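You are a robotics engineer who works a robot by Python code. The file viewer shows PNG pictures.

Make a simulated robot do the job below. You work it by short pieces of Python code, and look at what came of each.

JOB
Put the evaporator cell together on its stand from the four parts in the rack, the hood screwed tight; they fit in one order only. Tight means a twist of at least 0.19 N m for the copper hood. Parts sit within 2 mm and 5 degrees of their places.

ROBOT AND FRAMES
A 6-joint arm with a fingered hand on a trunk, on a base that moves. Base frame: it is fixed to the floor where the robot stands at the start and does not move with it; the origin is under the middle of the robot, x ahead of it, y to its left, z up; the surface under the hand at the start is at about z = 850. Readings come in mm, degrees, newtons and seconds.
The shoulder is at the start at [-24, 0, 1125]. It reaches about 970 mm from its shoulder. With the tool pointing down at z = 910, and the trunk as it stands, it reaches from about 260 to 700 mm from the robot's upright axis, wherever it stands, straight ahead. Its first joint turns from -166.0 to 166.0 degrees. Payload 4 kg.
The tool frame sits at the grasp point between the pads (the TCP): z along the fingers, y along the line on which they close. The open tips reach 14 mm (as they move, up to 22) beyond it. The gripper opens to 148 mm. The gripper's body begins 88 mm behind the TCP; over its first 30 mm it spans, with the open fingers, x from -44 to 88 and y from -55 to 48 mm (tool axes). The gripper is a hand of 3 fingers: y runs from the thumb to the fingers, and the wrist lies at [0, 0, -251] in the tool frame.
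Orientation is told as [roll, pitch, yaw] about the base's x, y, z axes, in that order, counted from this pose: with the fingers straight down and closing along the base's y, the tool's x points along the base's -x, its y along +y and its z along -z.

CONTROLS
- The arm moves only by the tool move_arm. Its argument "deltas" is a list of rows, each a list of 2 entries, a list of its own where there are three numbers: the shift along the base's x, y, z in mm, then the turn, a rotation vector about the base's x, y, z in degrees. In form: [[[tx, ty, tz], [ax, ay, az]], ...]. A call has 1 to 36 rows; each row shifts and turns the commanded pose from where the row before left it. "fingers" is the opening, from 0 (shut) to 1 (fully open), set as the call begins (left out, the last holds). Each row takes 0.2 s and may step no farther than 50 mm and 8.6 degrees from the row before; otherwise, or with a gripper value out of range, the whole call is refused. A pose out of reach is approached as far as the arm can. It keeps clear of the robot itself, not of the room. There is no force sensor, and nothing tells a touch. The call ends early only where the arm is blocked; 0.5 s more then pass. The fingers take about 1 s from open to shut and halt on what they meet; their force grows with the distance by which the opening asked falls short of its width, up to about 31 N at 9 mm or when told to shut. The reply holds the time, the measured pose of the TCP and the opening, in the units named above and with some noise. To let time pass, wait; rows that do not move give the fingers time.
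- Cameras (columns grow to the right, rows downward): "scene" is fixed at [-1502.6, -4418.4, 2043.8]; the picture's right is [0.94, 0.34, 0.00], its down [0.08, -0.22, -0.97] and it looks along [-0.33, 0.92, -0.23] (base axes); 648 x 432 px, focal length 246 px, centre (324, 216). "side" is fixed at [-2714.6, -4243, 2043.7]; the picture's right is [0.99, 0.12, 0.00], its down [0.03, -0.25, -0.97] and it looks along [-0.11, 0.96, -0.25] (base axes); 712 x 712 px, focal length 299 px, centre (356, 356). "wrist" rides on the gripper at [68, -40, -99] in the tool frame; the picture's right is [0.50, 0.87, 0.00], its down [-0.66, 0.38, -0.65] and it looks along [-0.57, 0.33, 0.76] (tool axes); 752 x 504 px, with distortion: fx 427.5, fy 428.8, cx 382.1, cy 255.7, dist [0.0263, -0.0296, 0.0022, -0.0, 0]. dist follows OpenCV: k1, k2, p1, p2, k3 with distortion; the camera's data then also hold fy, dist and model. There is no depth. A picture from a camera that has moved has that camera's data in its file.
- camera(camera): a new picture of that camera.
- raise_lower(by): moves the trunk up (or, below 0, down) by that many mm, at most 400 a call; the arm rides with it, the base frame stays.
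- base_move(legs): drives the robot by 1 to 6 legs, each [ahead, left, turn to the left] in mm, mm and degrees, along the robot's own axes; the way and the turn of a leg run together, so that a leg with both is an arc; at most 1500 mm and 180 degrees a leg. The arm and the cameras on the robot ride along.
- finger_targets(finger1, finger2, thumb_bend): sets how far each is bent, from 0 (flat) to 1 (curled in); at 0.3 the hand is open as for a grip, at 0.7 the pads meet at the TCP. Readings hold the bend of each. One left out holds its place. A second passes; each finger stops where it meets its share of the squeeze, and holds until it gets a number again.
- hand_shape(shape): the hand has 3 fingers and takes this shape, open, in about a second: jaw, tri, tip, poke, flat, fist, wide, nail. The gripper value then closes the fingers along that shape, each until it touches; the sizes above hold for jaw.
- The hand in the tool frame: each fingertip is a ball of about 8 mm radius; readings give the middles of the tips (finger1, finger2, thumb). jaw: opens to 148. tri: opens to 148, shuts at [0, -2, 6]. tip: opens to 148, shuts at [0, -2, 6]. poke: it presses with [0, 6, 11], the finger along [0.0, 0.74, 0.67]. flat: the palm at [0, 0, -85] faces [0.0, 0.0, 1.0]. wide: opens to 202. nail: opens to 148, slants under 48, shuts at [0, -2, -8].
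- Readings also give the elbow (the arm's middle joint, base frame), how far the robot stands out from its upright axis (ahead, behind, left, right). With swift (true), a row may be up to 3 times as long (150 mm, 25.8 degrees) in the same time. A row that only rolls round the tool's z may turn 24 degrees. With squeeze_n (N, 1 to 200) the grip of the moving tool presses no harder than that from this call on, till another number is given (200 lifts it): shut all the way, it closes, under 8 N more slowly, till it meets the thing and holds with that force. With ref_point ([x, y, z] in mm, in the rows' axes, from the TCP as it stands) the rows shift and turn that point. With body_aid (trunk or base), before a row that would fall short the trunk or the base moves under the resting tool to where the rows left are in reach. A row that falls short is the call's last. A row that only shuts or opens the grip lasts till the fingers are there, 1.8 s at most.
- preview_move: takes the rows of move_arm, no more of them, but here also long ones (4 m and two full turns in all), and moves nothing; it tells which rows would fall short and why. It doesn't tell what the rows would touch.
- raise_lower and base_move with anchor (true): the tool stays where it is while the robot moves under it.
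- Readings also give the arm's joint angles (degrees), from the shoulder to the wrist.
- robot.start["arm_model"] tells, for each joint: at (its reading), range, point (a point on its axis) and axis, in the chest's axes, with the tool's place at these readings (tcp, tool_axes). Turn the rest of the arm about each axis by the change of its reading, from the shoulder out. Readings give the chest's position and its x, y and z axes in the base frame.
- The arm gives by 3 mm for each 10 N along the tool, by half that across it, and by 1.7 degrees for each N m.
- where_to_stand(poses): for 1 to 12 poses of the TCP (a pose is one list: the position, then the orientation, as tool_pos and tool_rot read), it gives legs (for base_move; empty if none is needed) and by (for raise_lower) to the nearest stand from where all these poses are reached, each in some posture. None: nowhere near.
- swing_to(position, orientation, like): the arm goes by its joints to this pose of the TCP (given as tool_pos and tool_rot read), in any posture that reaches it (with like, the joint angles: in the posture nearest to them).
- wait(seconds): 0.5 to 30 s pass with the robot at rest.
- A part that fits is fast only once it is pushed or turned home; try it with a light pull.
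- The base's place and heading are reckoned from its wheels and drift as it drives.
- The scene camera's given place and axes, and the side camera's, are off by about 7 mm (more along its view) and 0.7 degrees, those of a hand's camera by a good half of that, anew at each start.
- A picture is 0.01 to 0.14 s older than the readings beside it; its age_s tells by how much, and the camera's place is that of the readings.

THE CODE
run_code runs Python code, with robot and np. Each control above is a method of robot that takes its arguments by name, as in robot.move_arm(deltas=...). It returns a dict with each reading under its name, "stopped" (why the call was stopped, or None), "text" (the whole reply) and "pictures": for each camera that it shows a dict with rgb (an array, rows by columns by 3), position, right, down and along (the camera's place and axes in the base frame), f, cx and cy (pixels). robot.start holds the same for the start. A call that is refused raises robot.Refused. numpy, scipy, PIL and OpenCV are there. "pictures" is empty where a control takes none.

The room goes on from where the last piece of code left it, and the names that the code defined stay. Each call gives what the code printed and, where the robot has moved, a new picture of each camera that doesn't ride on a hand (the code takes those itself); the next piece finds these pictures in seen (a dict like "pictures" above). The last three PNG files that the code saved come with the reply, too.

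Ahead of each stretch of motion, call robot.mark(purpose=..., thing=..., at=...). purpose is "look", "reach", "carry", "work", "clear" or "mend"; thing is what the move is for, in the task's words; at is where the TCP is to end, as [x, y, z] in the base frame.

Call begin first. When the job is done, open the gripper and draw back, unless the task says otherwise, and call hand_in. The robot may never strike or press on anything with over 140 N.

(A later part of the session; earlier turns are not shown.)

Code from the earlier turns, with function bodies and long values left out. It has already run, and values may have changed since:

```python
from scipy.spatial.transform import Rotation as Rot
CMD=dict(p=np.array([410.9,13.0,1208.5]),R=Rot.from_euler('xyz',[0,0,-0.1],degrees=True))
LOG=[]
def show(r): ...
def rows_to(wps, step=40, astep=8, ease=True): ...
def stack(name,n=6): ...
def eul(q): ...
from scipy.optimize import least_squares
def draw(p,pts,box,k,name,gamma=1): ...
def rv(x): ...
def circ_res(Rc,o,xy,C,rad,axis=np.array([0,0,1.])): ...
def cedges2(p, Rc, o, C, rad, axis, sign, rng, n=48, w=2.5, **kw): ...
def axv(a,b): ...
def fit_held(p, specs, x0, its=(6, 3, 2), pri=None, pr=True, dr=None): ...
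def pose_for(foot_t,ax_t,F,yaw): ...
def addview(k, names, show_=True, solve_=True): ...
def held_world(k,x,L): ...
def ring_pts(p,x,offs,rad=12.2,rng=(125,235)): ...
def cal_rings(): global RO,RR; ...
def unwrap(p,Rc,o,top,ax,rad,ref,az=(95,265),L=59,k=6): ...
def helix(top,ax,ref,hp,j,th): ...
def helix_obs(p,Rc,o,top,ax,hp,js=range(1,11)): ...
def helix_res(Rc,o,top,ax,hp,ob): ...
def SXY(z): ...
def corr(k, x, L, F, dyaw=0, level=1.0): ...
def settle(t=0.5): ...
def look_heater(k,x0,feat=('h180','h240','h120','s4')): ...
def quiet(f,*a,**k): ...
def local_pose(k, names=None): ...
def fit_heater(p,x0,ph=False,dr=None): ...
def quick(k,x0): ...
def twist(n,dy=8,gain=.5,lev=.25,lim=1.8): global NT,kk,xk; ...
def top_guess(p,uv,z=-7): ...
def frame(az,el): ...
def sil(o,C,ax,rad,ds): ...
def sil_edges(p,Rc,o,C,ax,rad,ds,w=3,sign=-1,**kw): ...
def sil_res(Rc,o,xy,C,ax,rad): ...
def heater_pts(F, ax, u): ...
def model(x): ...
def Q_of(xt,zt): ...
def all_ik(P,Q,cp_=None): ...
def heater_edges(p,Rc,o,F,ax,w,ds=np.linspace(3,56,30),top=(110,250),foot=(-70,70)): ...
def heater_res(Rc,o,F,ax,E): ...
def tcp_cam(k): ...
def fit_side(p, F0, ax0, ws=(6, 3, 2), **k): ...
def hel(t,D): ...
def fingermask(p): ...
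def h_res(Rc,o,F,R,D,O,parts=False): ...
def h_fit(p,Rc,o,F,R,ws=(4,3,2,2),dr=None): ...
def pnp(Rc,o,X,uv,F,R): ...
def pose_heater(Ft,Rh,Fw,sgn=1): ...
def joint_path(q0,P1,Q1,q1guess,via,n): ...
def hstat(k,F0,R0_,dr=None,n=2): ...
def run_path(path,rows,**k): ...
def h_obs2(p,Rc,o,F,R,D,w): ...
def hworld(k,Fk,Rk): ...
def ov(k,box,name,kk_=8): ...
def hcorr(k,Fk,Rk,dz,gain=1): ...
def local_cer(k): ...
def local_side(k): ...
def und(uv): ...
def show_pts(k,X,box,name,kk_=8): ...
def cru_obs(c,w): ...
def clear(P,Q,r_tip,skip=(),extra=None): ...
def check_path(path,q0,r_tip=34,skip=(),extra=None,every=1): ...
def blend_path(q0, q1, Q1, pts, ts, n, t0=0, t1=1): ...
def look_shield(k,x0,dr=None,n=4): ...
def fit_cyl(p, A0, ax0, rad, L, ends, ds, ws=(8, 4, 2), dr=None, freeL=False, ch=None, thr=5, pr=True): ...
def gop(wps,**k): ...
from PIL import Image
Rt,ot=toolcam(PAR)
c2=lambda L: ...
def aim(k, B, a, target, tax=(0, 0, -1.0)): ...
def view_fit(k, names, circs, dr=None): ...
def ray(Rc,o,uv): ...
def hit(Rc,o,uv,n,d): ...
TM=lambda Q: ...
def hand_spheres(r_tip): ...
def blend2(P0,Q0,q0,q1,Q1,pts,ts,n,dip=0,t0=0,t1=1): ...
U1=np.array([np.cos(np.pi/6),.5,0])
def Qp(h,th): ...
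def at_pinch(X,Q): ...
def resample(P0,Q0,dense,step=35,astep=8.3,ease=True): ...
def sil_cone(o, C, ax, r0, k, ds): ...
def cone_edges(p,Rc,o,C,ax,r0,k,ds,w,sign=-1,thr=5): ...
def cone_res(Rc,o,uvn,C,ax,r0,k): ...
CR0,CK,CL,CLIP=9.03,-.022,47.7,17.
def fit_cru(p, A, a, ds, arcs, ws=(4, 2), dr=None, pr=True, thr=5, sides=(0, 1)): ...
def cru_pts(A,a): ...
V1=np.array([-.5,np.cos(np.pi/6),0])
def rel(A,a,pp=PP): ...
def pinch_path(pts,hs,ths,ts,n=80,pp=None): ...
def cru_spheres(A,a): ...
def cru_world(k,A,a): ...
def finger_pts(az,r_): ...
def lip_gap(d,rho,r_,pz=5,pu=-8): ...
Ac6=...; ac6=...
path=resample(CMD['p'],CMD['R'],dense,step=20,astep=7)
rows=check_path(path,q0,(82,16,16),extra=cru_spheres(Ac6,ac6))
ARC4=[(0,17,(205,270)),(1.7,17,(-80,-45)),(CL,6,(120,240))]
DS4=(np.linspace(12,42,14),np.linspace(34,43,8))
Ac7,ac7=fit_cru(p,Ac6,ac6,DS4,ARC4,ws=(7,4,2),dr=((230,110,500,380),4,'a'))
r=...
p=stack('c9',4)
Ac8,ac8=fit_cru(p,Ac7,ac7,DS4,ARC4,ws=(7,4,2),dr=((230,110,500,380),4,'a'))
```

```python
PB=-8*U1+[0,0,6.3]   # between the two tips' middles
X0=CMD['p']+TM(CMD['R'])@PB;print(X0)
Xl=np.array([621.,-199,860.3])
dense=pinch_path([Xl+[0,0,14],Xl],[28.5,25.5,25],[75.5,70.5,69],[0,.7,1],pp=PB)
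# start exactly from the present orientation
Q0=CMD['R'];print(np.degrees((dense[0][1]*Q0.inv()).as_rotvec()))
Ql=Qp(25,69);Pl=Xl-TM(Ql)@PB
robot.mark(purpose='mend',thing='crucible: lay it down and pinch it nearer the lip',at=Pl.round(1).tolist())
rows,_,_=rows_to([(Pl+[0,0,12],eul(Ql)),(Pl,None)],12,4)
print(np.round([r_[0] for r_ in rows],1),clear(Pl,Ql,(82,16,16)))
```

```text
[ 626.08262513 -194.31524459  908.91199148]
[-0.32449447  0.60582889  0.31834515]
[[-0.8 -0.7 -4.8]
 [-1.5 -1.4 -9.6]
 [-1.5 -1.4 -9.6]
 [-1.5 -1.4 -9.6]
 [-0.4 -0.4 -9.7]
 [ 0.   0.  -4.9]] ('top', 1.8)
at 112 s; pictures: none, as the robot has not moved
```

```python
r=gop([(Pl+[0,0,14],Ql),(Pl+[0,0,5],None),(Pl,None)],step=9,astep=4);print(r['bend'])
p=stack('c10',4)
a_=Rot.from_rotvec(V1*np.radians(-11)).apply(ac8);Xp=Ac8+ac8*24.3
Ac9,ac9=fit_cru(p,Xp-a_*24.3,a_,DS4,ARC4,ws=(7,4,2),dr=((230,110,500,380),4,'a'));rel(Ac9,ac9)
cru_world('c10',Ac9,ac9)
```

```text
t 113.6 pos [626.6, -198.0, 870.0] rot [11.0, 18.0, -123.2] w 74.7 stop None | cmd [ 625.7 -196.8  869. ] [  10.9   18.1 -123.3]
   tips [[70.0, 40.7, 5.4], [-14.1, 9.6, 7.4], [0.2, -14.3, 6.8]] q [22.5, 49.1, 0.0, 75.3, 30.2, 37.7, -9.4] base [4.5, 1.5, -0.1]
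[0.31, 0.65, 0.67]
pos sd [0. 0. 0.] dir sd [0. 0. 0.]
[ 600.9 -135.   975.2] taken
A [-26.06 -12.92  -8.76] axis [0.8097 0.4194 0.4105] end [12.56  7.08 10.82] med 0.09 [14, 8, 14, 14, 14]
pinch is 24.0 from the lip face; axis off by lateral 0.84, depth -3.92; lean sideways -2.4, towards tips 24.3 deg
tcp [ 629.29 -197.7   869.58] lip [ 602.68 -212.21  867.43] end [ 644.92 -190.22  864.6 ] heading 27.5 slope -3.4 lowest lip 850.46
at 114 s; pictures: scene, side, a.png
```

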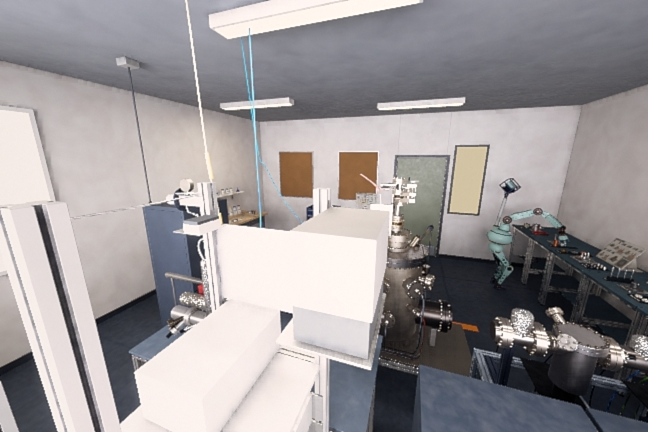

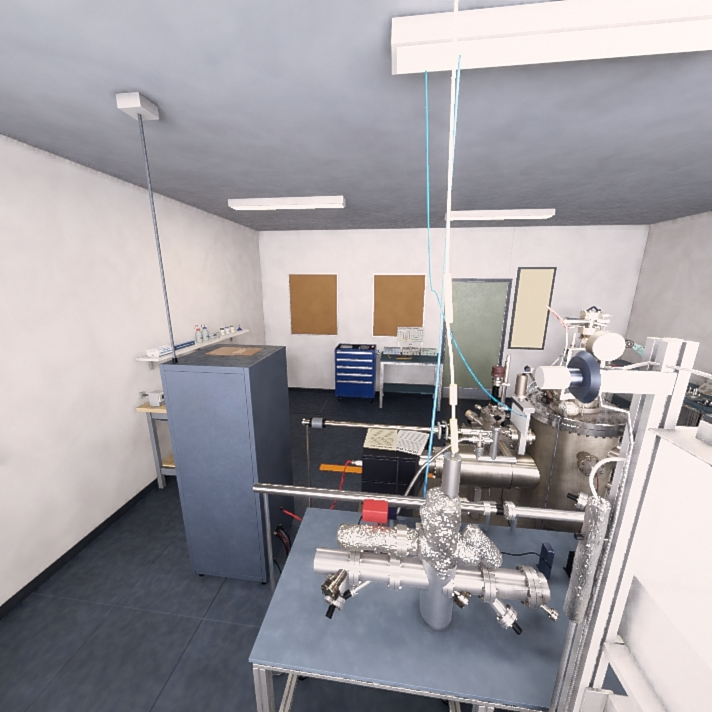

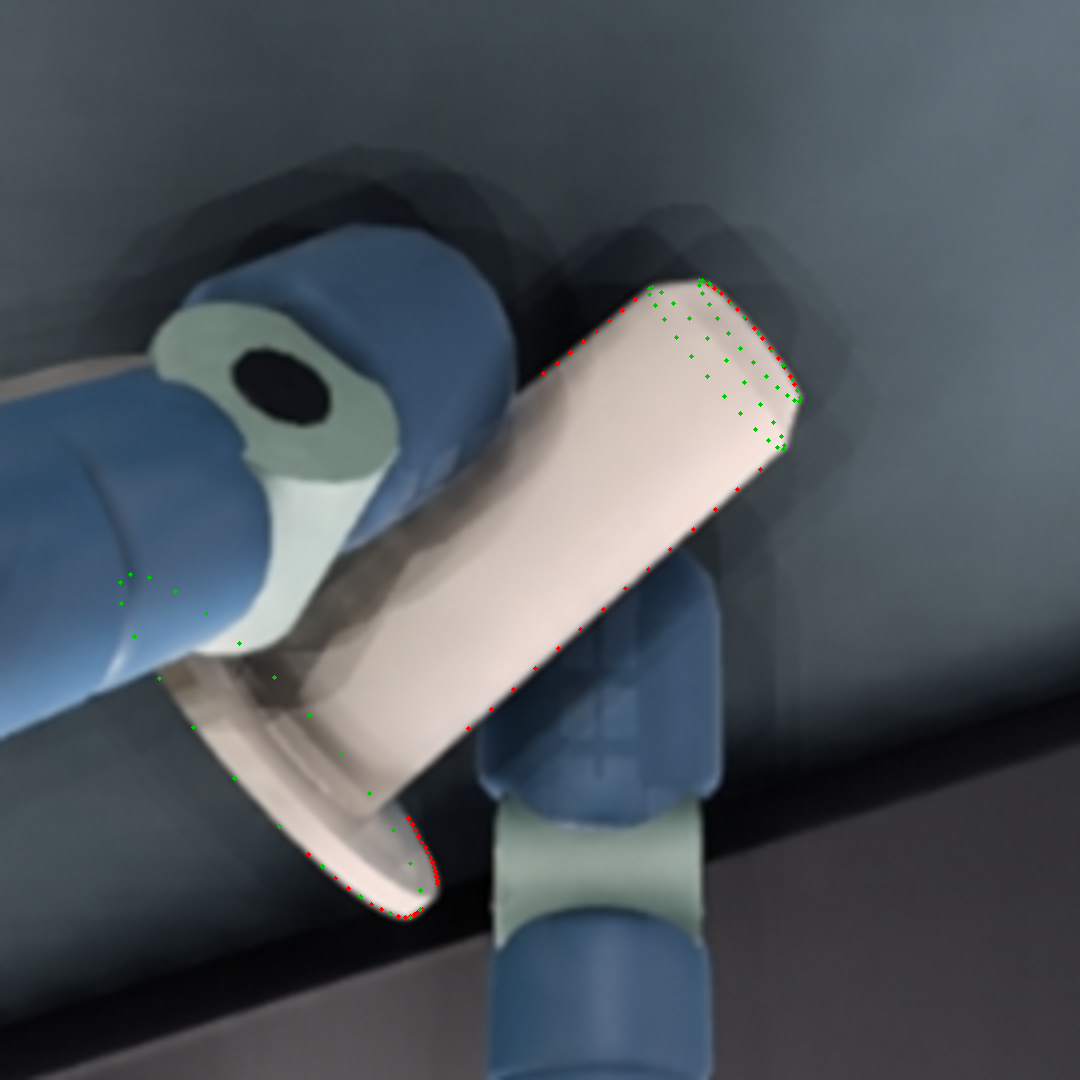

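```python
r=robot.finger_targets(finger2=0.6,thumb_bend=0.6);LOG.append(r);show(r);print(r['bend'])
p=stack('c11',4)
a_=Rot.from_rotvec(V1*np.radians(-8)).apply(ac9);
draw(p,[cru_pts(Ac9,a_)],(230,110,500,380),4,'a')
```

```text
t 114.9 pos [628.2, -197.8, 870.3] rot [11.0, 18.0, -123.2] w 85.6 stop None | cmd [ 625.7 -196.8  869. ] [  10.9   18.1 -123.3]
   tips [[72.1, 40.6, 4.8], [-21.0, 13.4, 7.1], [-0.3, -28.7, 5.5]] q [22.5, 49.0, 0.0, 75.1, 30.1, 38.0, -9.2] base [4.5, 1.5, -0.1]
[0.29, 0.61, 0.59]
pos sd [0. 0. 0.] dir sd [0. 0. 0.]
[ 599.5 -135.5  977.1] taken
at 115 s; pictures: scene, side, a.png
```

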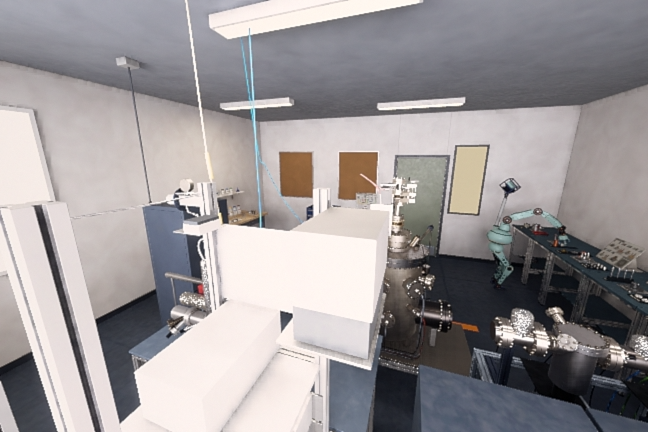

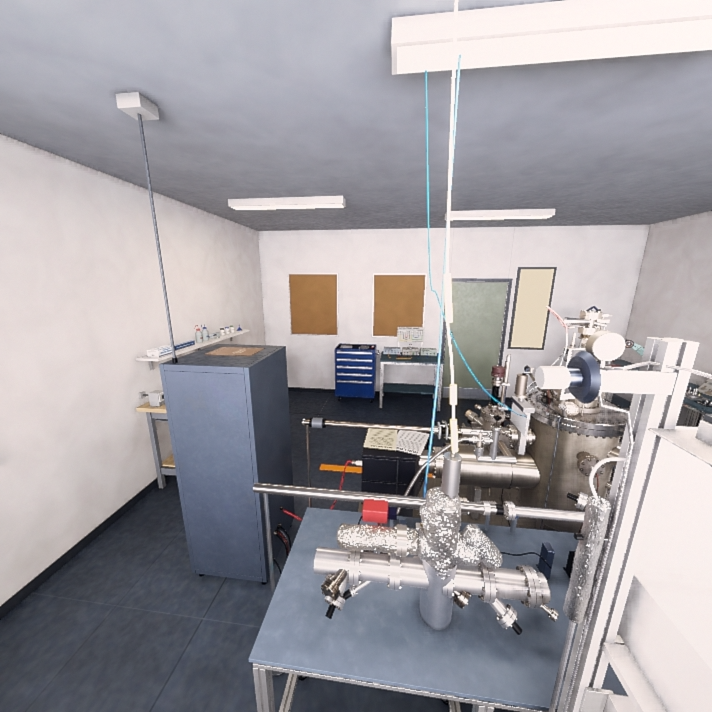

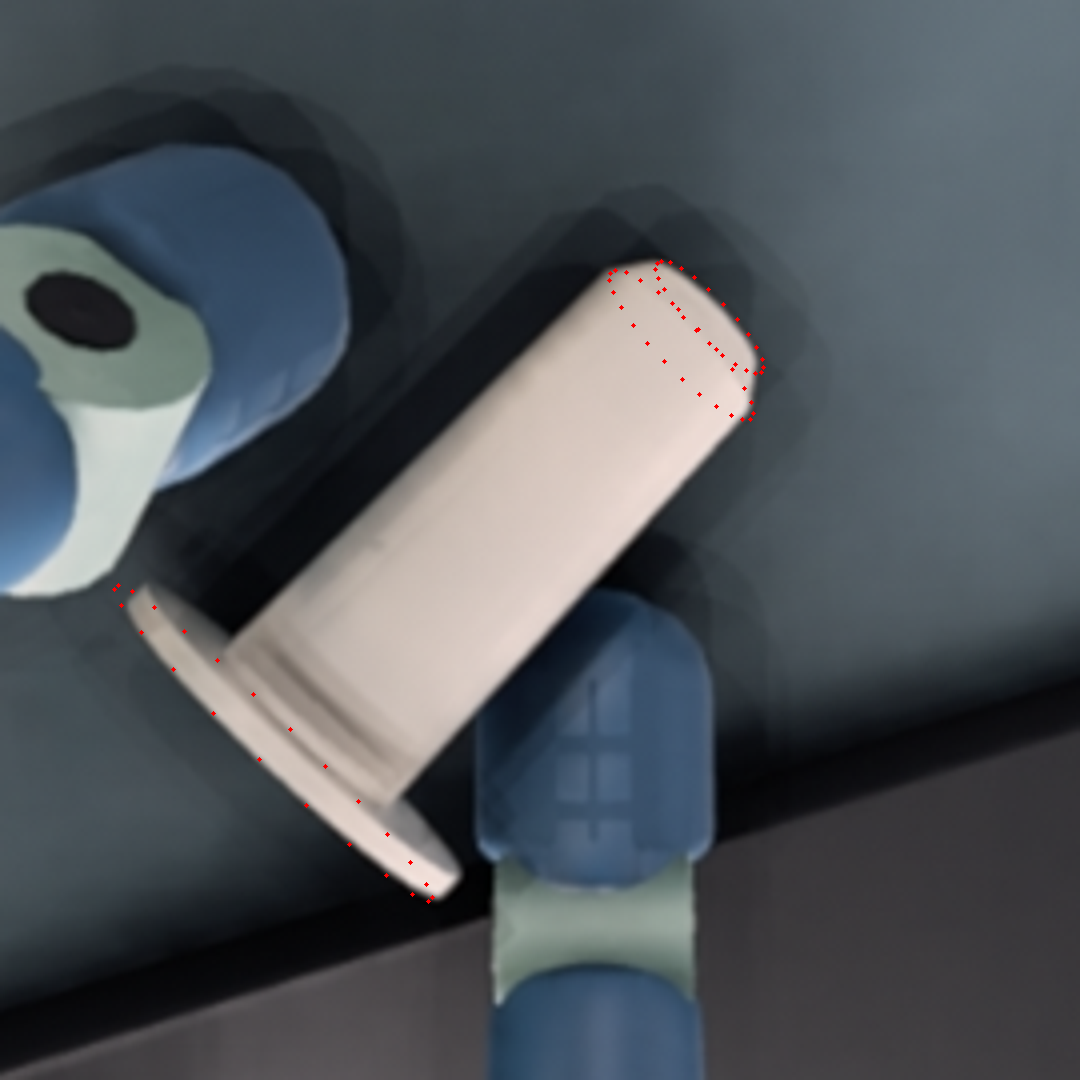

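```python
ARC5=[(0,17,(100,260)),(1.7,17,(-80,-45)),(1.7,17,(45,80)),(CL,6,(120,240))]
Ac10,ac10=fit_cru(p,Ac9,a_,np.linspace(8,42,16),ARC5,ws=(5,3,2),dr=((230,110,500,380),4,'a'));rel(Ac10,ac10,PB)
Aw,aw=cru_world('c11',Ac10,ac10)
T=TM(CMD['R'])
d=18.5;shift=T@(Ac10+ac10*d-PB-np.array([0,0,-.3]))
lean=np.degrees(np.arcsin(ac10@V1));print(shift,lean)
print([(rho,lip_gap(d,rho,16,6),lip_gap(d,rho,25,6)) for rho in(30,33)])
```

```text
A [-28.15 -11.21  -6.61] axis [0.779  0.3492 0.5208] end [ 9.01  5.45 18.24] med 0.1 [16, 16, 14, 14, 12, 14]
pinch is 25.8 from the lip face; axis off by lateral 2.12, depth 0.51; lean sideways -5.0, towards tips 31.5 deg
tcp [ 628.07 -197.86  871.33] lip [ 602.44 -214.71  866.75] end [ 642.98 -191.12  858.08] heading 30.2 slope -10.5 lowest lip 850.04
[-5.10750147 -5.41965245  0.52873767] -4.993553147831046
[(30, np.float64(-1.4), np.float64(1.0)), (33, np.float64(-1.8), np.float64(0.7))]
at 115 s; pictures: a.png
```

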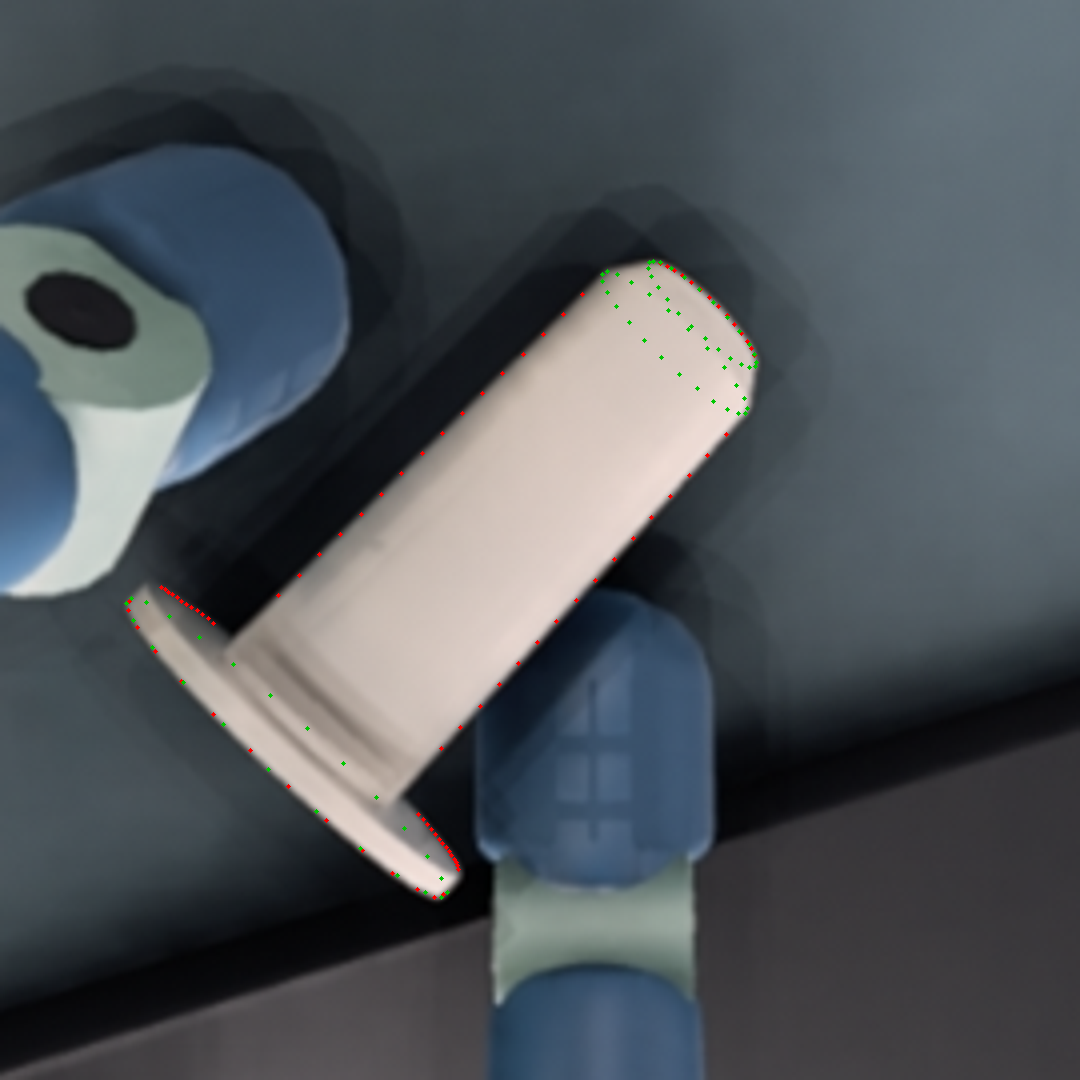

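```python
Xw=CMD['p']+TM(CMD['R'])@(Ac10+ac10*18.7)+[0,0,.2]
Qn=Qp(30,69);Pn=Xw-TM(Qn)@PB
r=gop([(Pn,Qn)],step=4,astep=3,squeeze_n=9);print(r['bend'])
p=stack('c12',4)
Tn=TM(Qn).T@TM(Ql);A_=PB-(Tn@ac10)*18.7;a_=Tn@ac10
Ac11,ac11=fit_cru(p,A_,a_,np.linspace(14,42,16),[(0,17,(130,260)),(1.7,17,(-80,-45)),(CL,6,(120,240))],ws=(7,4,2),dr=((230,90,500,360),4,'a'));rel(Ac11,ac11,PB)
```

```text
t 116.0 pos [622.7, -201.6, 869.7] rot [11.0, 17.8, -118.1] w 88.7 stop None | cmd [ 620.5 -201.8  870. ] [  10.9   18.1 -118.3]
   tips [[75.1, 43.0, 3.8], [-18.9, 13.9, 7.5], [-0.1, -28.3, 5.7]] q [23.5, 49.5, 0.0, 74.3, 30.9, 40.3, -15.4] base [4.5, 1.5, -0.1]
[0.26, 0.62, 0.58]
pos sd [0. 0. 0.] dir sd [0. 0. 0.]
[ 589.8 -142.1  977. ] taken
A [-20.84 -11.21  -4.85] axis [0.7418 0.4259 0.518 ] end [14.55  9.1  19.85] med 0.09 [16, 16, 14, 14, 14]
pinch is 19.2 from the lip face; axis off by lateral 0.67, depth -1.22; lean sideways -0.1, towards tips 31.2 deg
at 116 s; pictures: scene, side, a.png
```

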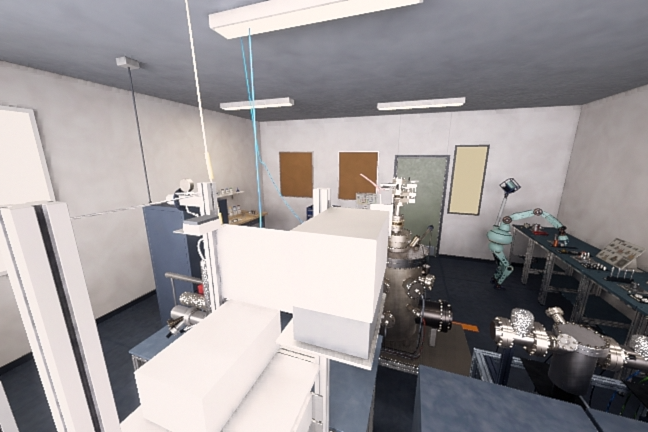

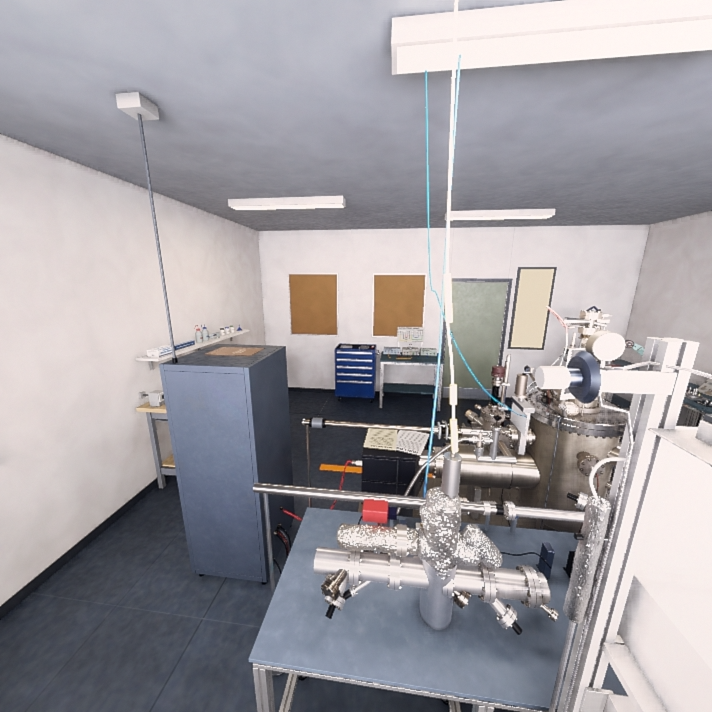

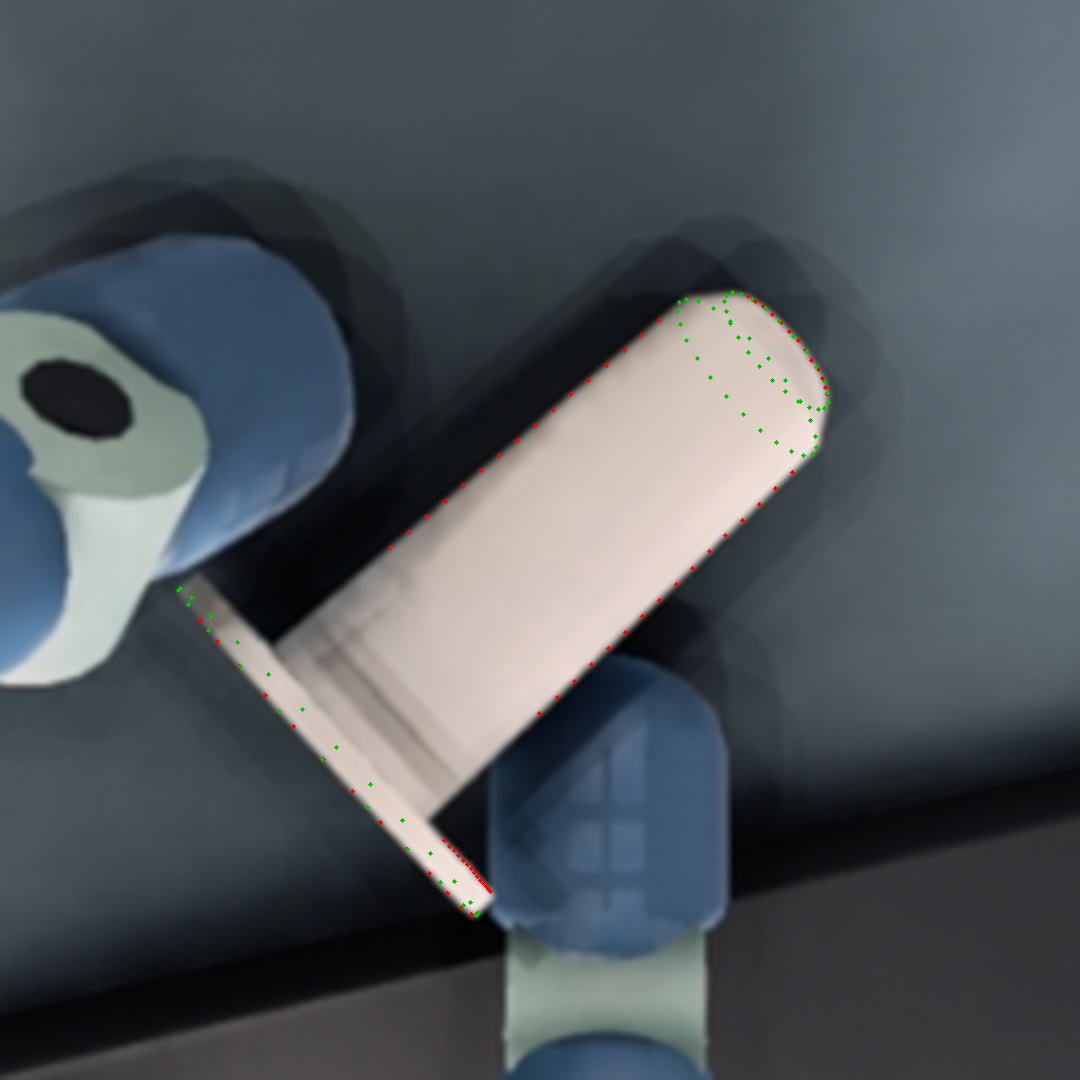

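```python
r=robot.finger_targets(finger1=0.22,finger2=0.67,thumb_bend=0.67);LOG.append(r);show(r);print(r['bend'])
r=robot.wait(seconds=0.8);LOG.append(r);show(r);print(r['bend'])
p=stack('c13',4)
DS5=(np.linspace(10,42,14),np.linspace(28,43,8));ARC6=[(0,17,(200,262)),(1.7,17,(-80,-45)),(CL,6,(120,240))]
Ac12,ac12=fit_cru(p,Ac11,ac11,DS5,ARC6,ws=(7,4,2),dr=((230,90,500,360),4,'a'));rel(Ac12,ac12,PB)
```

```text
t 117.3 pos [619.8, -202.8, 871.0] rot [10.7, 18.1, -118.4] w 87.3 stop None | cmd [ 620.5 -201.8  870. ] [  10.9   18.1 -118.3]
   tips [[79.3, 46.0, 1.1], [-12.1, 7.9, 6.5], [0.7, -17.8, 7.8]] q [23.6, 49.4, 0.0, 74.3, 30.9, 40.6, -15.1] base [4.5, 1.5, -0.1]
[0.22, 0.67, 0.67]
t 118.1 pos [622.1, -202.6, 869.3] rot [11.0, 17.9, -118.3] w 83.6 stop None | cmd [ 620.5 -201.8  870. ] [  10.9   18.1 -118.3]
   tips [[79.3, 46.0, 1.1], [-14.9, 11.8, 7.9], [0.2, -12.3, 6.1]] q [23.5, 49.4, 0.0, 74.4, 31.1, 40.3, -15.4] base [4.5, 1.5, -0.1]
[0.22, 0.63, 0.67]
pos sd [0. 0. 0.] dir sd [0. 0. 0.]
[ 589.7 -142.4  976.8] taken
A [  8.59  -0.64 -33.22] axis [0.1634 0.1629 0.973 ] end [16.38  7.13 13.2 ] med 0.19 [2, 5, 0, 0, 14]
pinch is 35.4 from the lip face; axis off by lateral -2.75, depth -5.10; lean sideways 3.4, towards tips 77.1 deg
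at 118 s; pictures: scene, side, a.png
```

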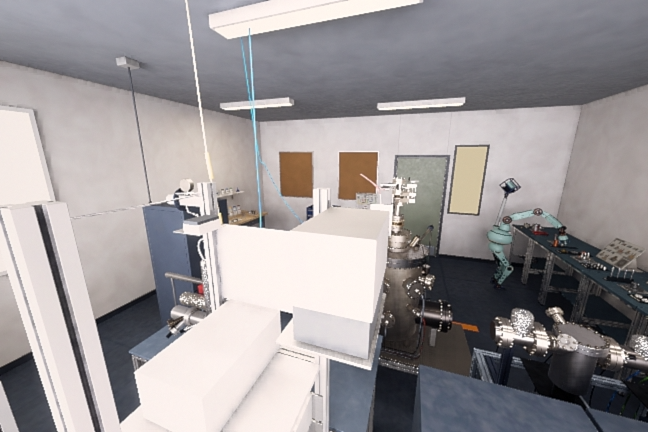

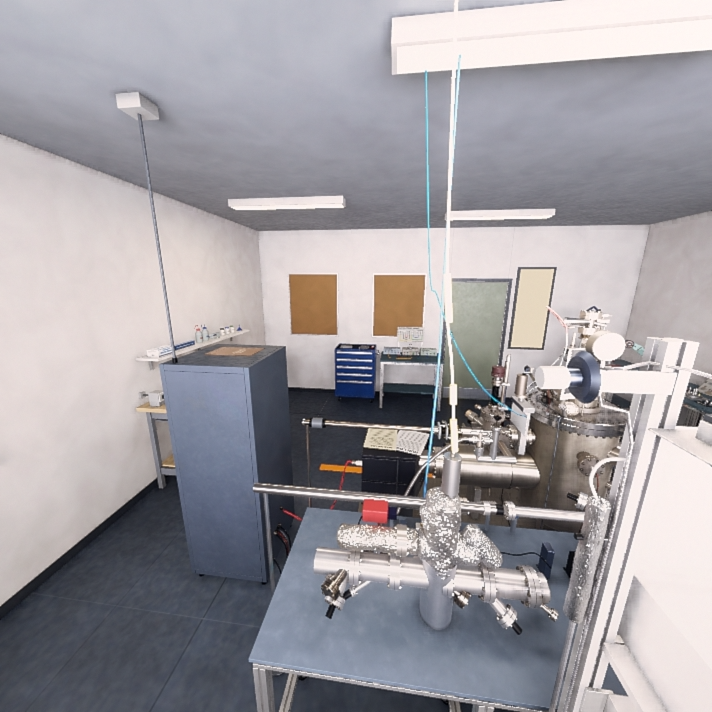

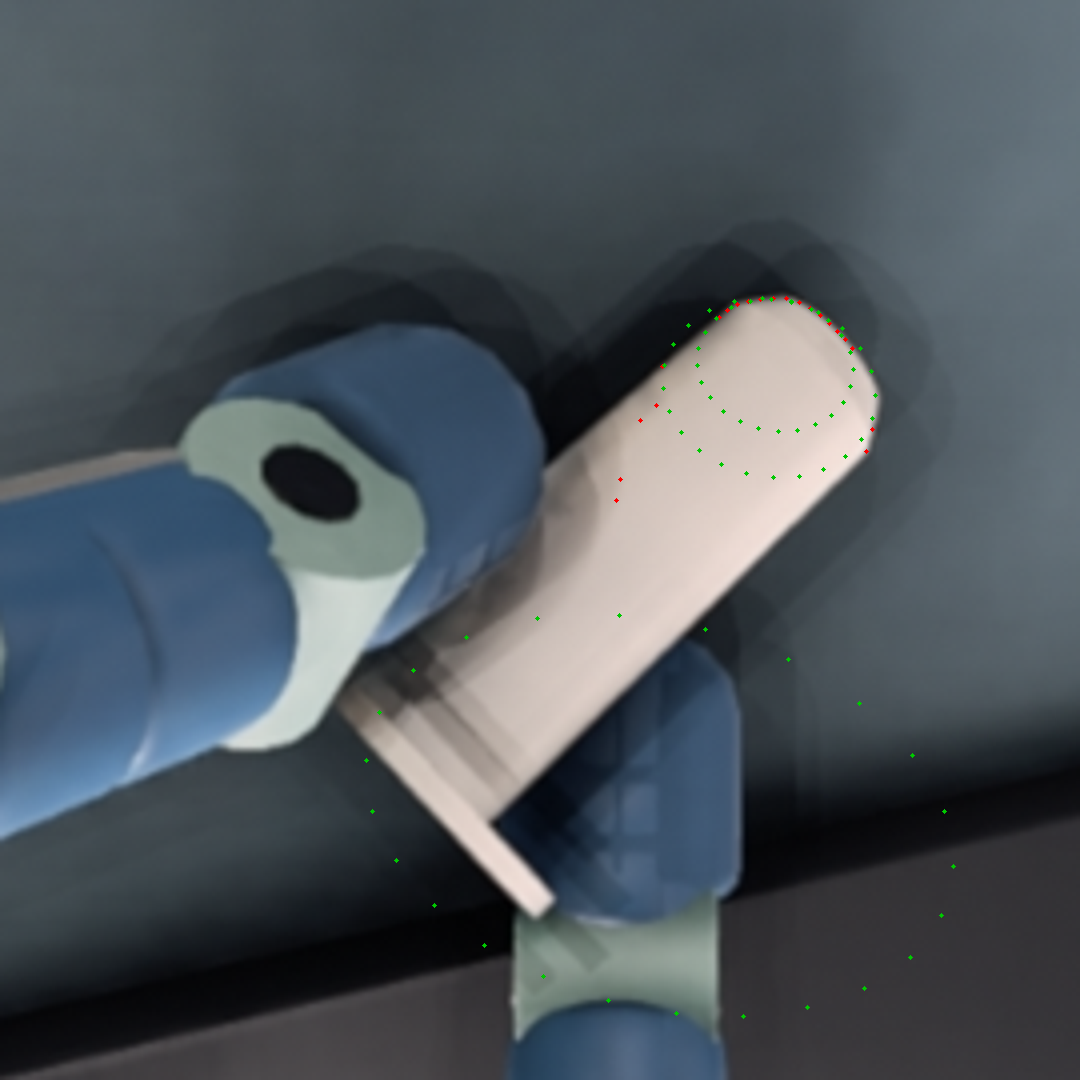

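```python
def seed_cru(p,A,a,box,k,side0,side1,lipface,endpts):
    cv=lambda L:und(np.array([[box[0]+(x+.5)/k-.5,box[1]+(y+.5)/k-.5] for x,y in L]))
    def f(x):
        b=x[3:]/np.linalg.norm(x[3:])
        return np.r_[cone_res(Rt,ot,cv(side0+side1),x[:3],b,CR0,CK),circ_res(Rt,ot,cv(lipface),x[:3],17,b),circ_res(Rt,ot,cv(endpts),x[:3]+b*CL,6,b),(x[:3]-A)*.1,(x[3:]-a)*5]
    s=least_squares(f,np.r_[A,a]);return s.x[:3],s.x[3:]/np.linalg.norm(s.x[3:])
A_,a_=seed_cru(p,Ac11+3*U1+2*V1,ac11,(230,90),4,[(500,818),(700,620),(862,458)],[(560,455),(650,376),(730,305)],[(535,917),(440,822),(345,722)],[(795,300),(840,340),(878,392)])
Ac12,ac12=fit_cru(p,A_,a_,DS5,ARC6,ws=(3,2),dr=((230,90,500,360),4,'a'));rel(Ac12,ac12,PB);cru_world('c13',Ac12,ac12)
```

```text
A [-19.11  -6.68  -4.38] axis [0.7195 0.425  0.5493] end [15.22 13.59 21.82] med 0.07 [14, 8, 3, 0, 14]
pinch is 15.8 from the lip face; axis off by lateral 3.90, depth -2.02; lean sideways 0.5, towards tips 33.3 deg
tcp [ 623.3  -202.26  871.06] lip [ 607.72 -215.56  868.04] end [ 648.34 -192.72  857.85] heading 29.4 slope -12.3 lowest lip 851.43
at 118 s; pictures: a.png
```

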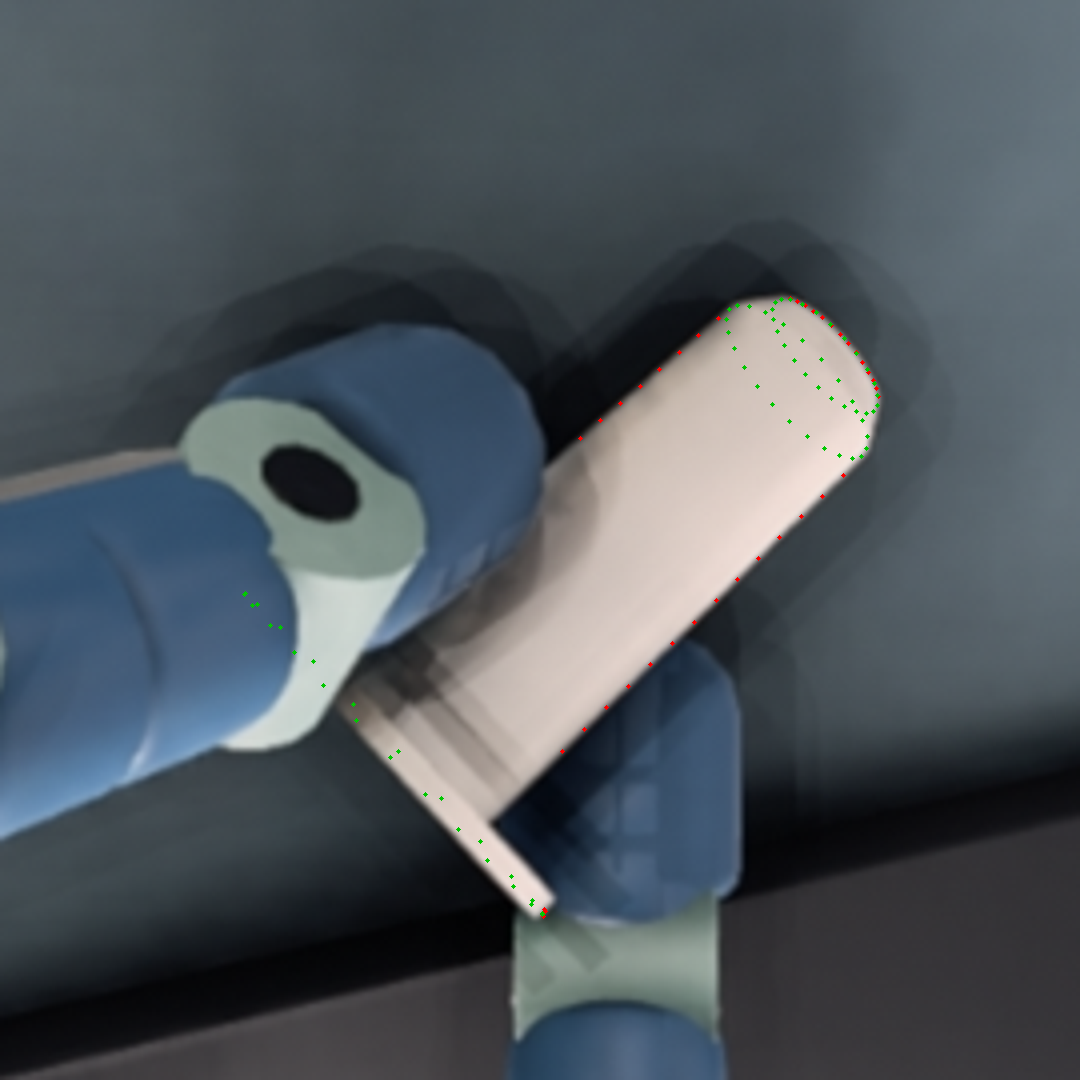

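```python
E6=Ac12+ac12*CL;the=180-33.5
Qe=Qp(85,the);print('axis',(TM(Qe)@ac12).round(3))
Xe=SXY(990)+TM(Qe)@(PB-E6)-np.array([1.5,0,0]);print(Xe)
X0=CMD['p']+TM(CMD['R'])@PB
dense=pinch_path([X0+[0,3,28],np.array([612,-170,980.]),np.array([592,-120,1030.]),Xe+[1,-2,10],Xe],[30,31,45,69,83,85],[69,71,98,128,the-3,the],[0,.13,.42,.7,.9,1],pp=PB)
path=resample(CMD['p'],CMD['R'],dense,step=22,astep=7.5);q0=np.array(LOG[-1]['joint angles'])
rows=check_path(path,q0,(90,19,13),extra=cru_spheres(Ac12,ac12))
pv=robot.preview_move(deltas=rows)['text'];print(pv)
if 'every row' in pv:
    robot.mark(purpose='carry',thing='crucible: closed end down into the cell',at=(path[-1][0]-[0,0,28]).round(1).tolist())
    r=run_path(path,rows);print(r['bend'])
    p=stack('c14',6)
    draw(p,[cru_pts(Ac12,ac12)],(230,60,560,360),4,'a')
    Image.fromarray(p['rgb']).resize((1504,1008),Image.LANCZOS).save('b.png')
```

```text
axis [ 0.009  0.002 -1.   ]
[ 566.48311603  -82.5465979  1021.89228808]
[ 621. -201.  881.] [ 24.  48.  74.  30.  42. -14.] e0.0 step 11 0.5 ('top', 10.3)
[ 621. -198.  901.] [ 23.  47.  73.  26.  45. -11.] e0.0 step 21 2.2 ('top', 30.6)
[ 621. -193.  922.] [21. 46. 69. 19. 51. -5.] e0.0 step 21 4.7 ('shield', 43.9)
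[ 620. -186.  942.] [19. 47. 64. 11. 58. -0.] e0.0 step 21 6.4 ('shield', 56.6)
[ 620. -178.  960.] [17. 48. 57.  4. 66.  3.] e0.0 step 20 7.2 ('shield', 56.6)
[ 619. -169.  976.] [14. 50. 51. -2. 74.  4.] e0.0 step 18 7.2 ('shield', 54.1)
[ 618. -160.  990.] [11. 52. 45. -7. 81.  4.] e0.0 step 16 7.2 ('shield', 51.8)
[ 615. -151. 1002.] [  8.  53.  42. -13.  87.   3.] e0.0 step 15 7.2 ('shield', 49.9)
[ 611. -141. 1012.] [  6.  53.  40. -18.  90.   1.] e0.0 step 15 7.2 ('shield', 47.3)
[ 607. -131. 1021.] [  3.  53.  42. -24.  91.  -0.] e0.0 step 14 7.2 ('shield', 40.8)
[ 601. -121. 1027.] [ -0.  51.  46. -29.  91.  -1.] e0.0 step 13 7.2 ('shield', 34.4)
[ 595. -110. 1030.] [ -3.  50.  51. -35.  90.  -1.] e0.0 step 13 7.2 ('shield', 27.8)
[ 587.  -97. 1030.] [ -6.  47.  58. -41.  88.   1.] e0.0 step 15 7.2 ('shield', 20.9)
[ 576.  -84. 1030.] [ -9.  45.  65. -46.  86.   4.] e0.0 step 17 7.2 ('shield', 19.4)
[ 568.  -74. 1028.] [-12.  44.  71. -52.  85.   7.] e0.0 step 13 7.2 ('shield', 18.6)
[ 567.  -73. 1019.] [-13.  45.  73. -55.  84.   9.] e0.0 step 10 2.6 ('shield', 9.2)
rows 16 max step 21.1 7.2
every row is in reach
fingertips at the last pose, as now bent (base frame): [[573.0, -24.0, 941.0], [585.0, -85.0, 1019.0], [556.0, -81.0, 1020.0]]
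t 121.7 pos [570.0, -73.5, 1017.5] rot [-36.7, -46.2, -48.9] w 84.1 stop None | cmd [ 567.3  -72.9 1018.7] [-37.1 -46.2 -48.7]
   tips [[79.3, 46.0, 1.1], [-14.2, 11.2, 6.8], [0.0, -14.3, 6.1]] q [-12.6, 45.0, 0.0, 72.4, -54.4, 84.3, 8.6] base [4.5, 1.5, -0.1]
[0.22, 0.65, 0.67]
pos sd [0. 0. 0.] dir sd [0. 0. 0.]
[ 510.4   37.3 1039.6] taken
at 122 s; pictures: scene, side, a.png, b.png
```

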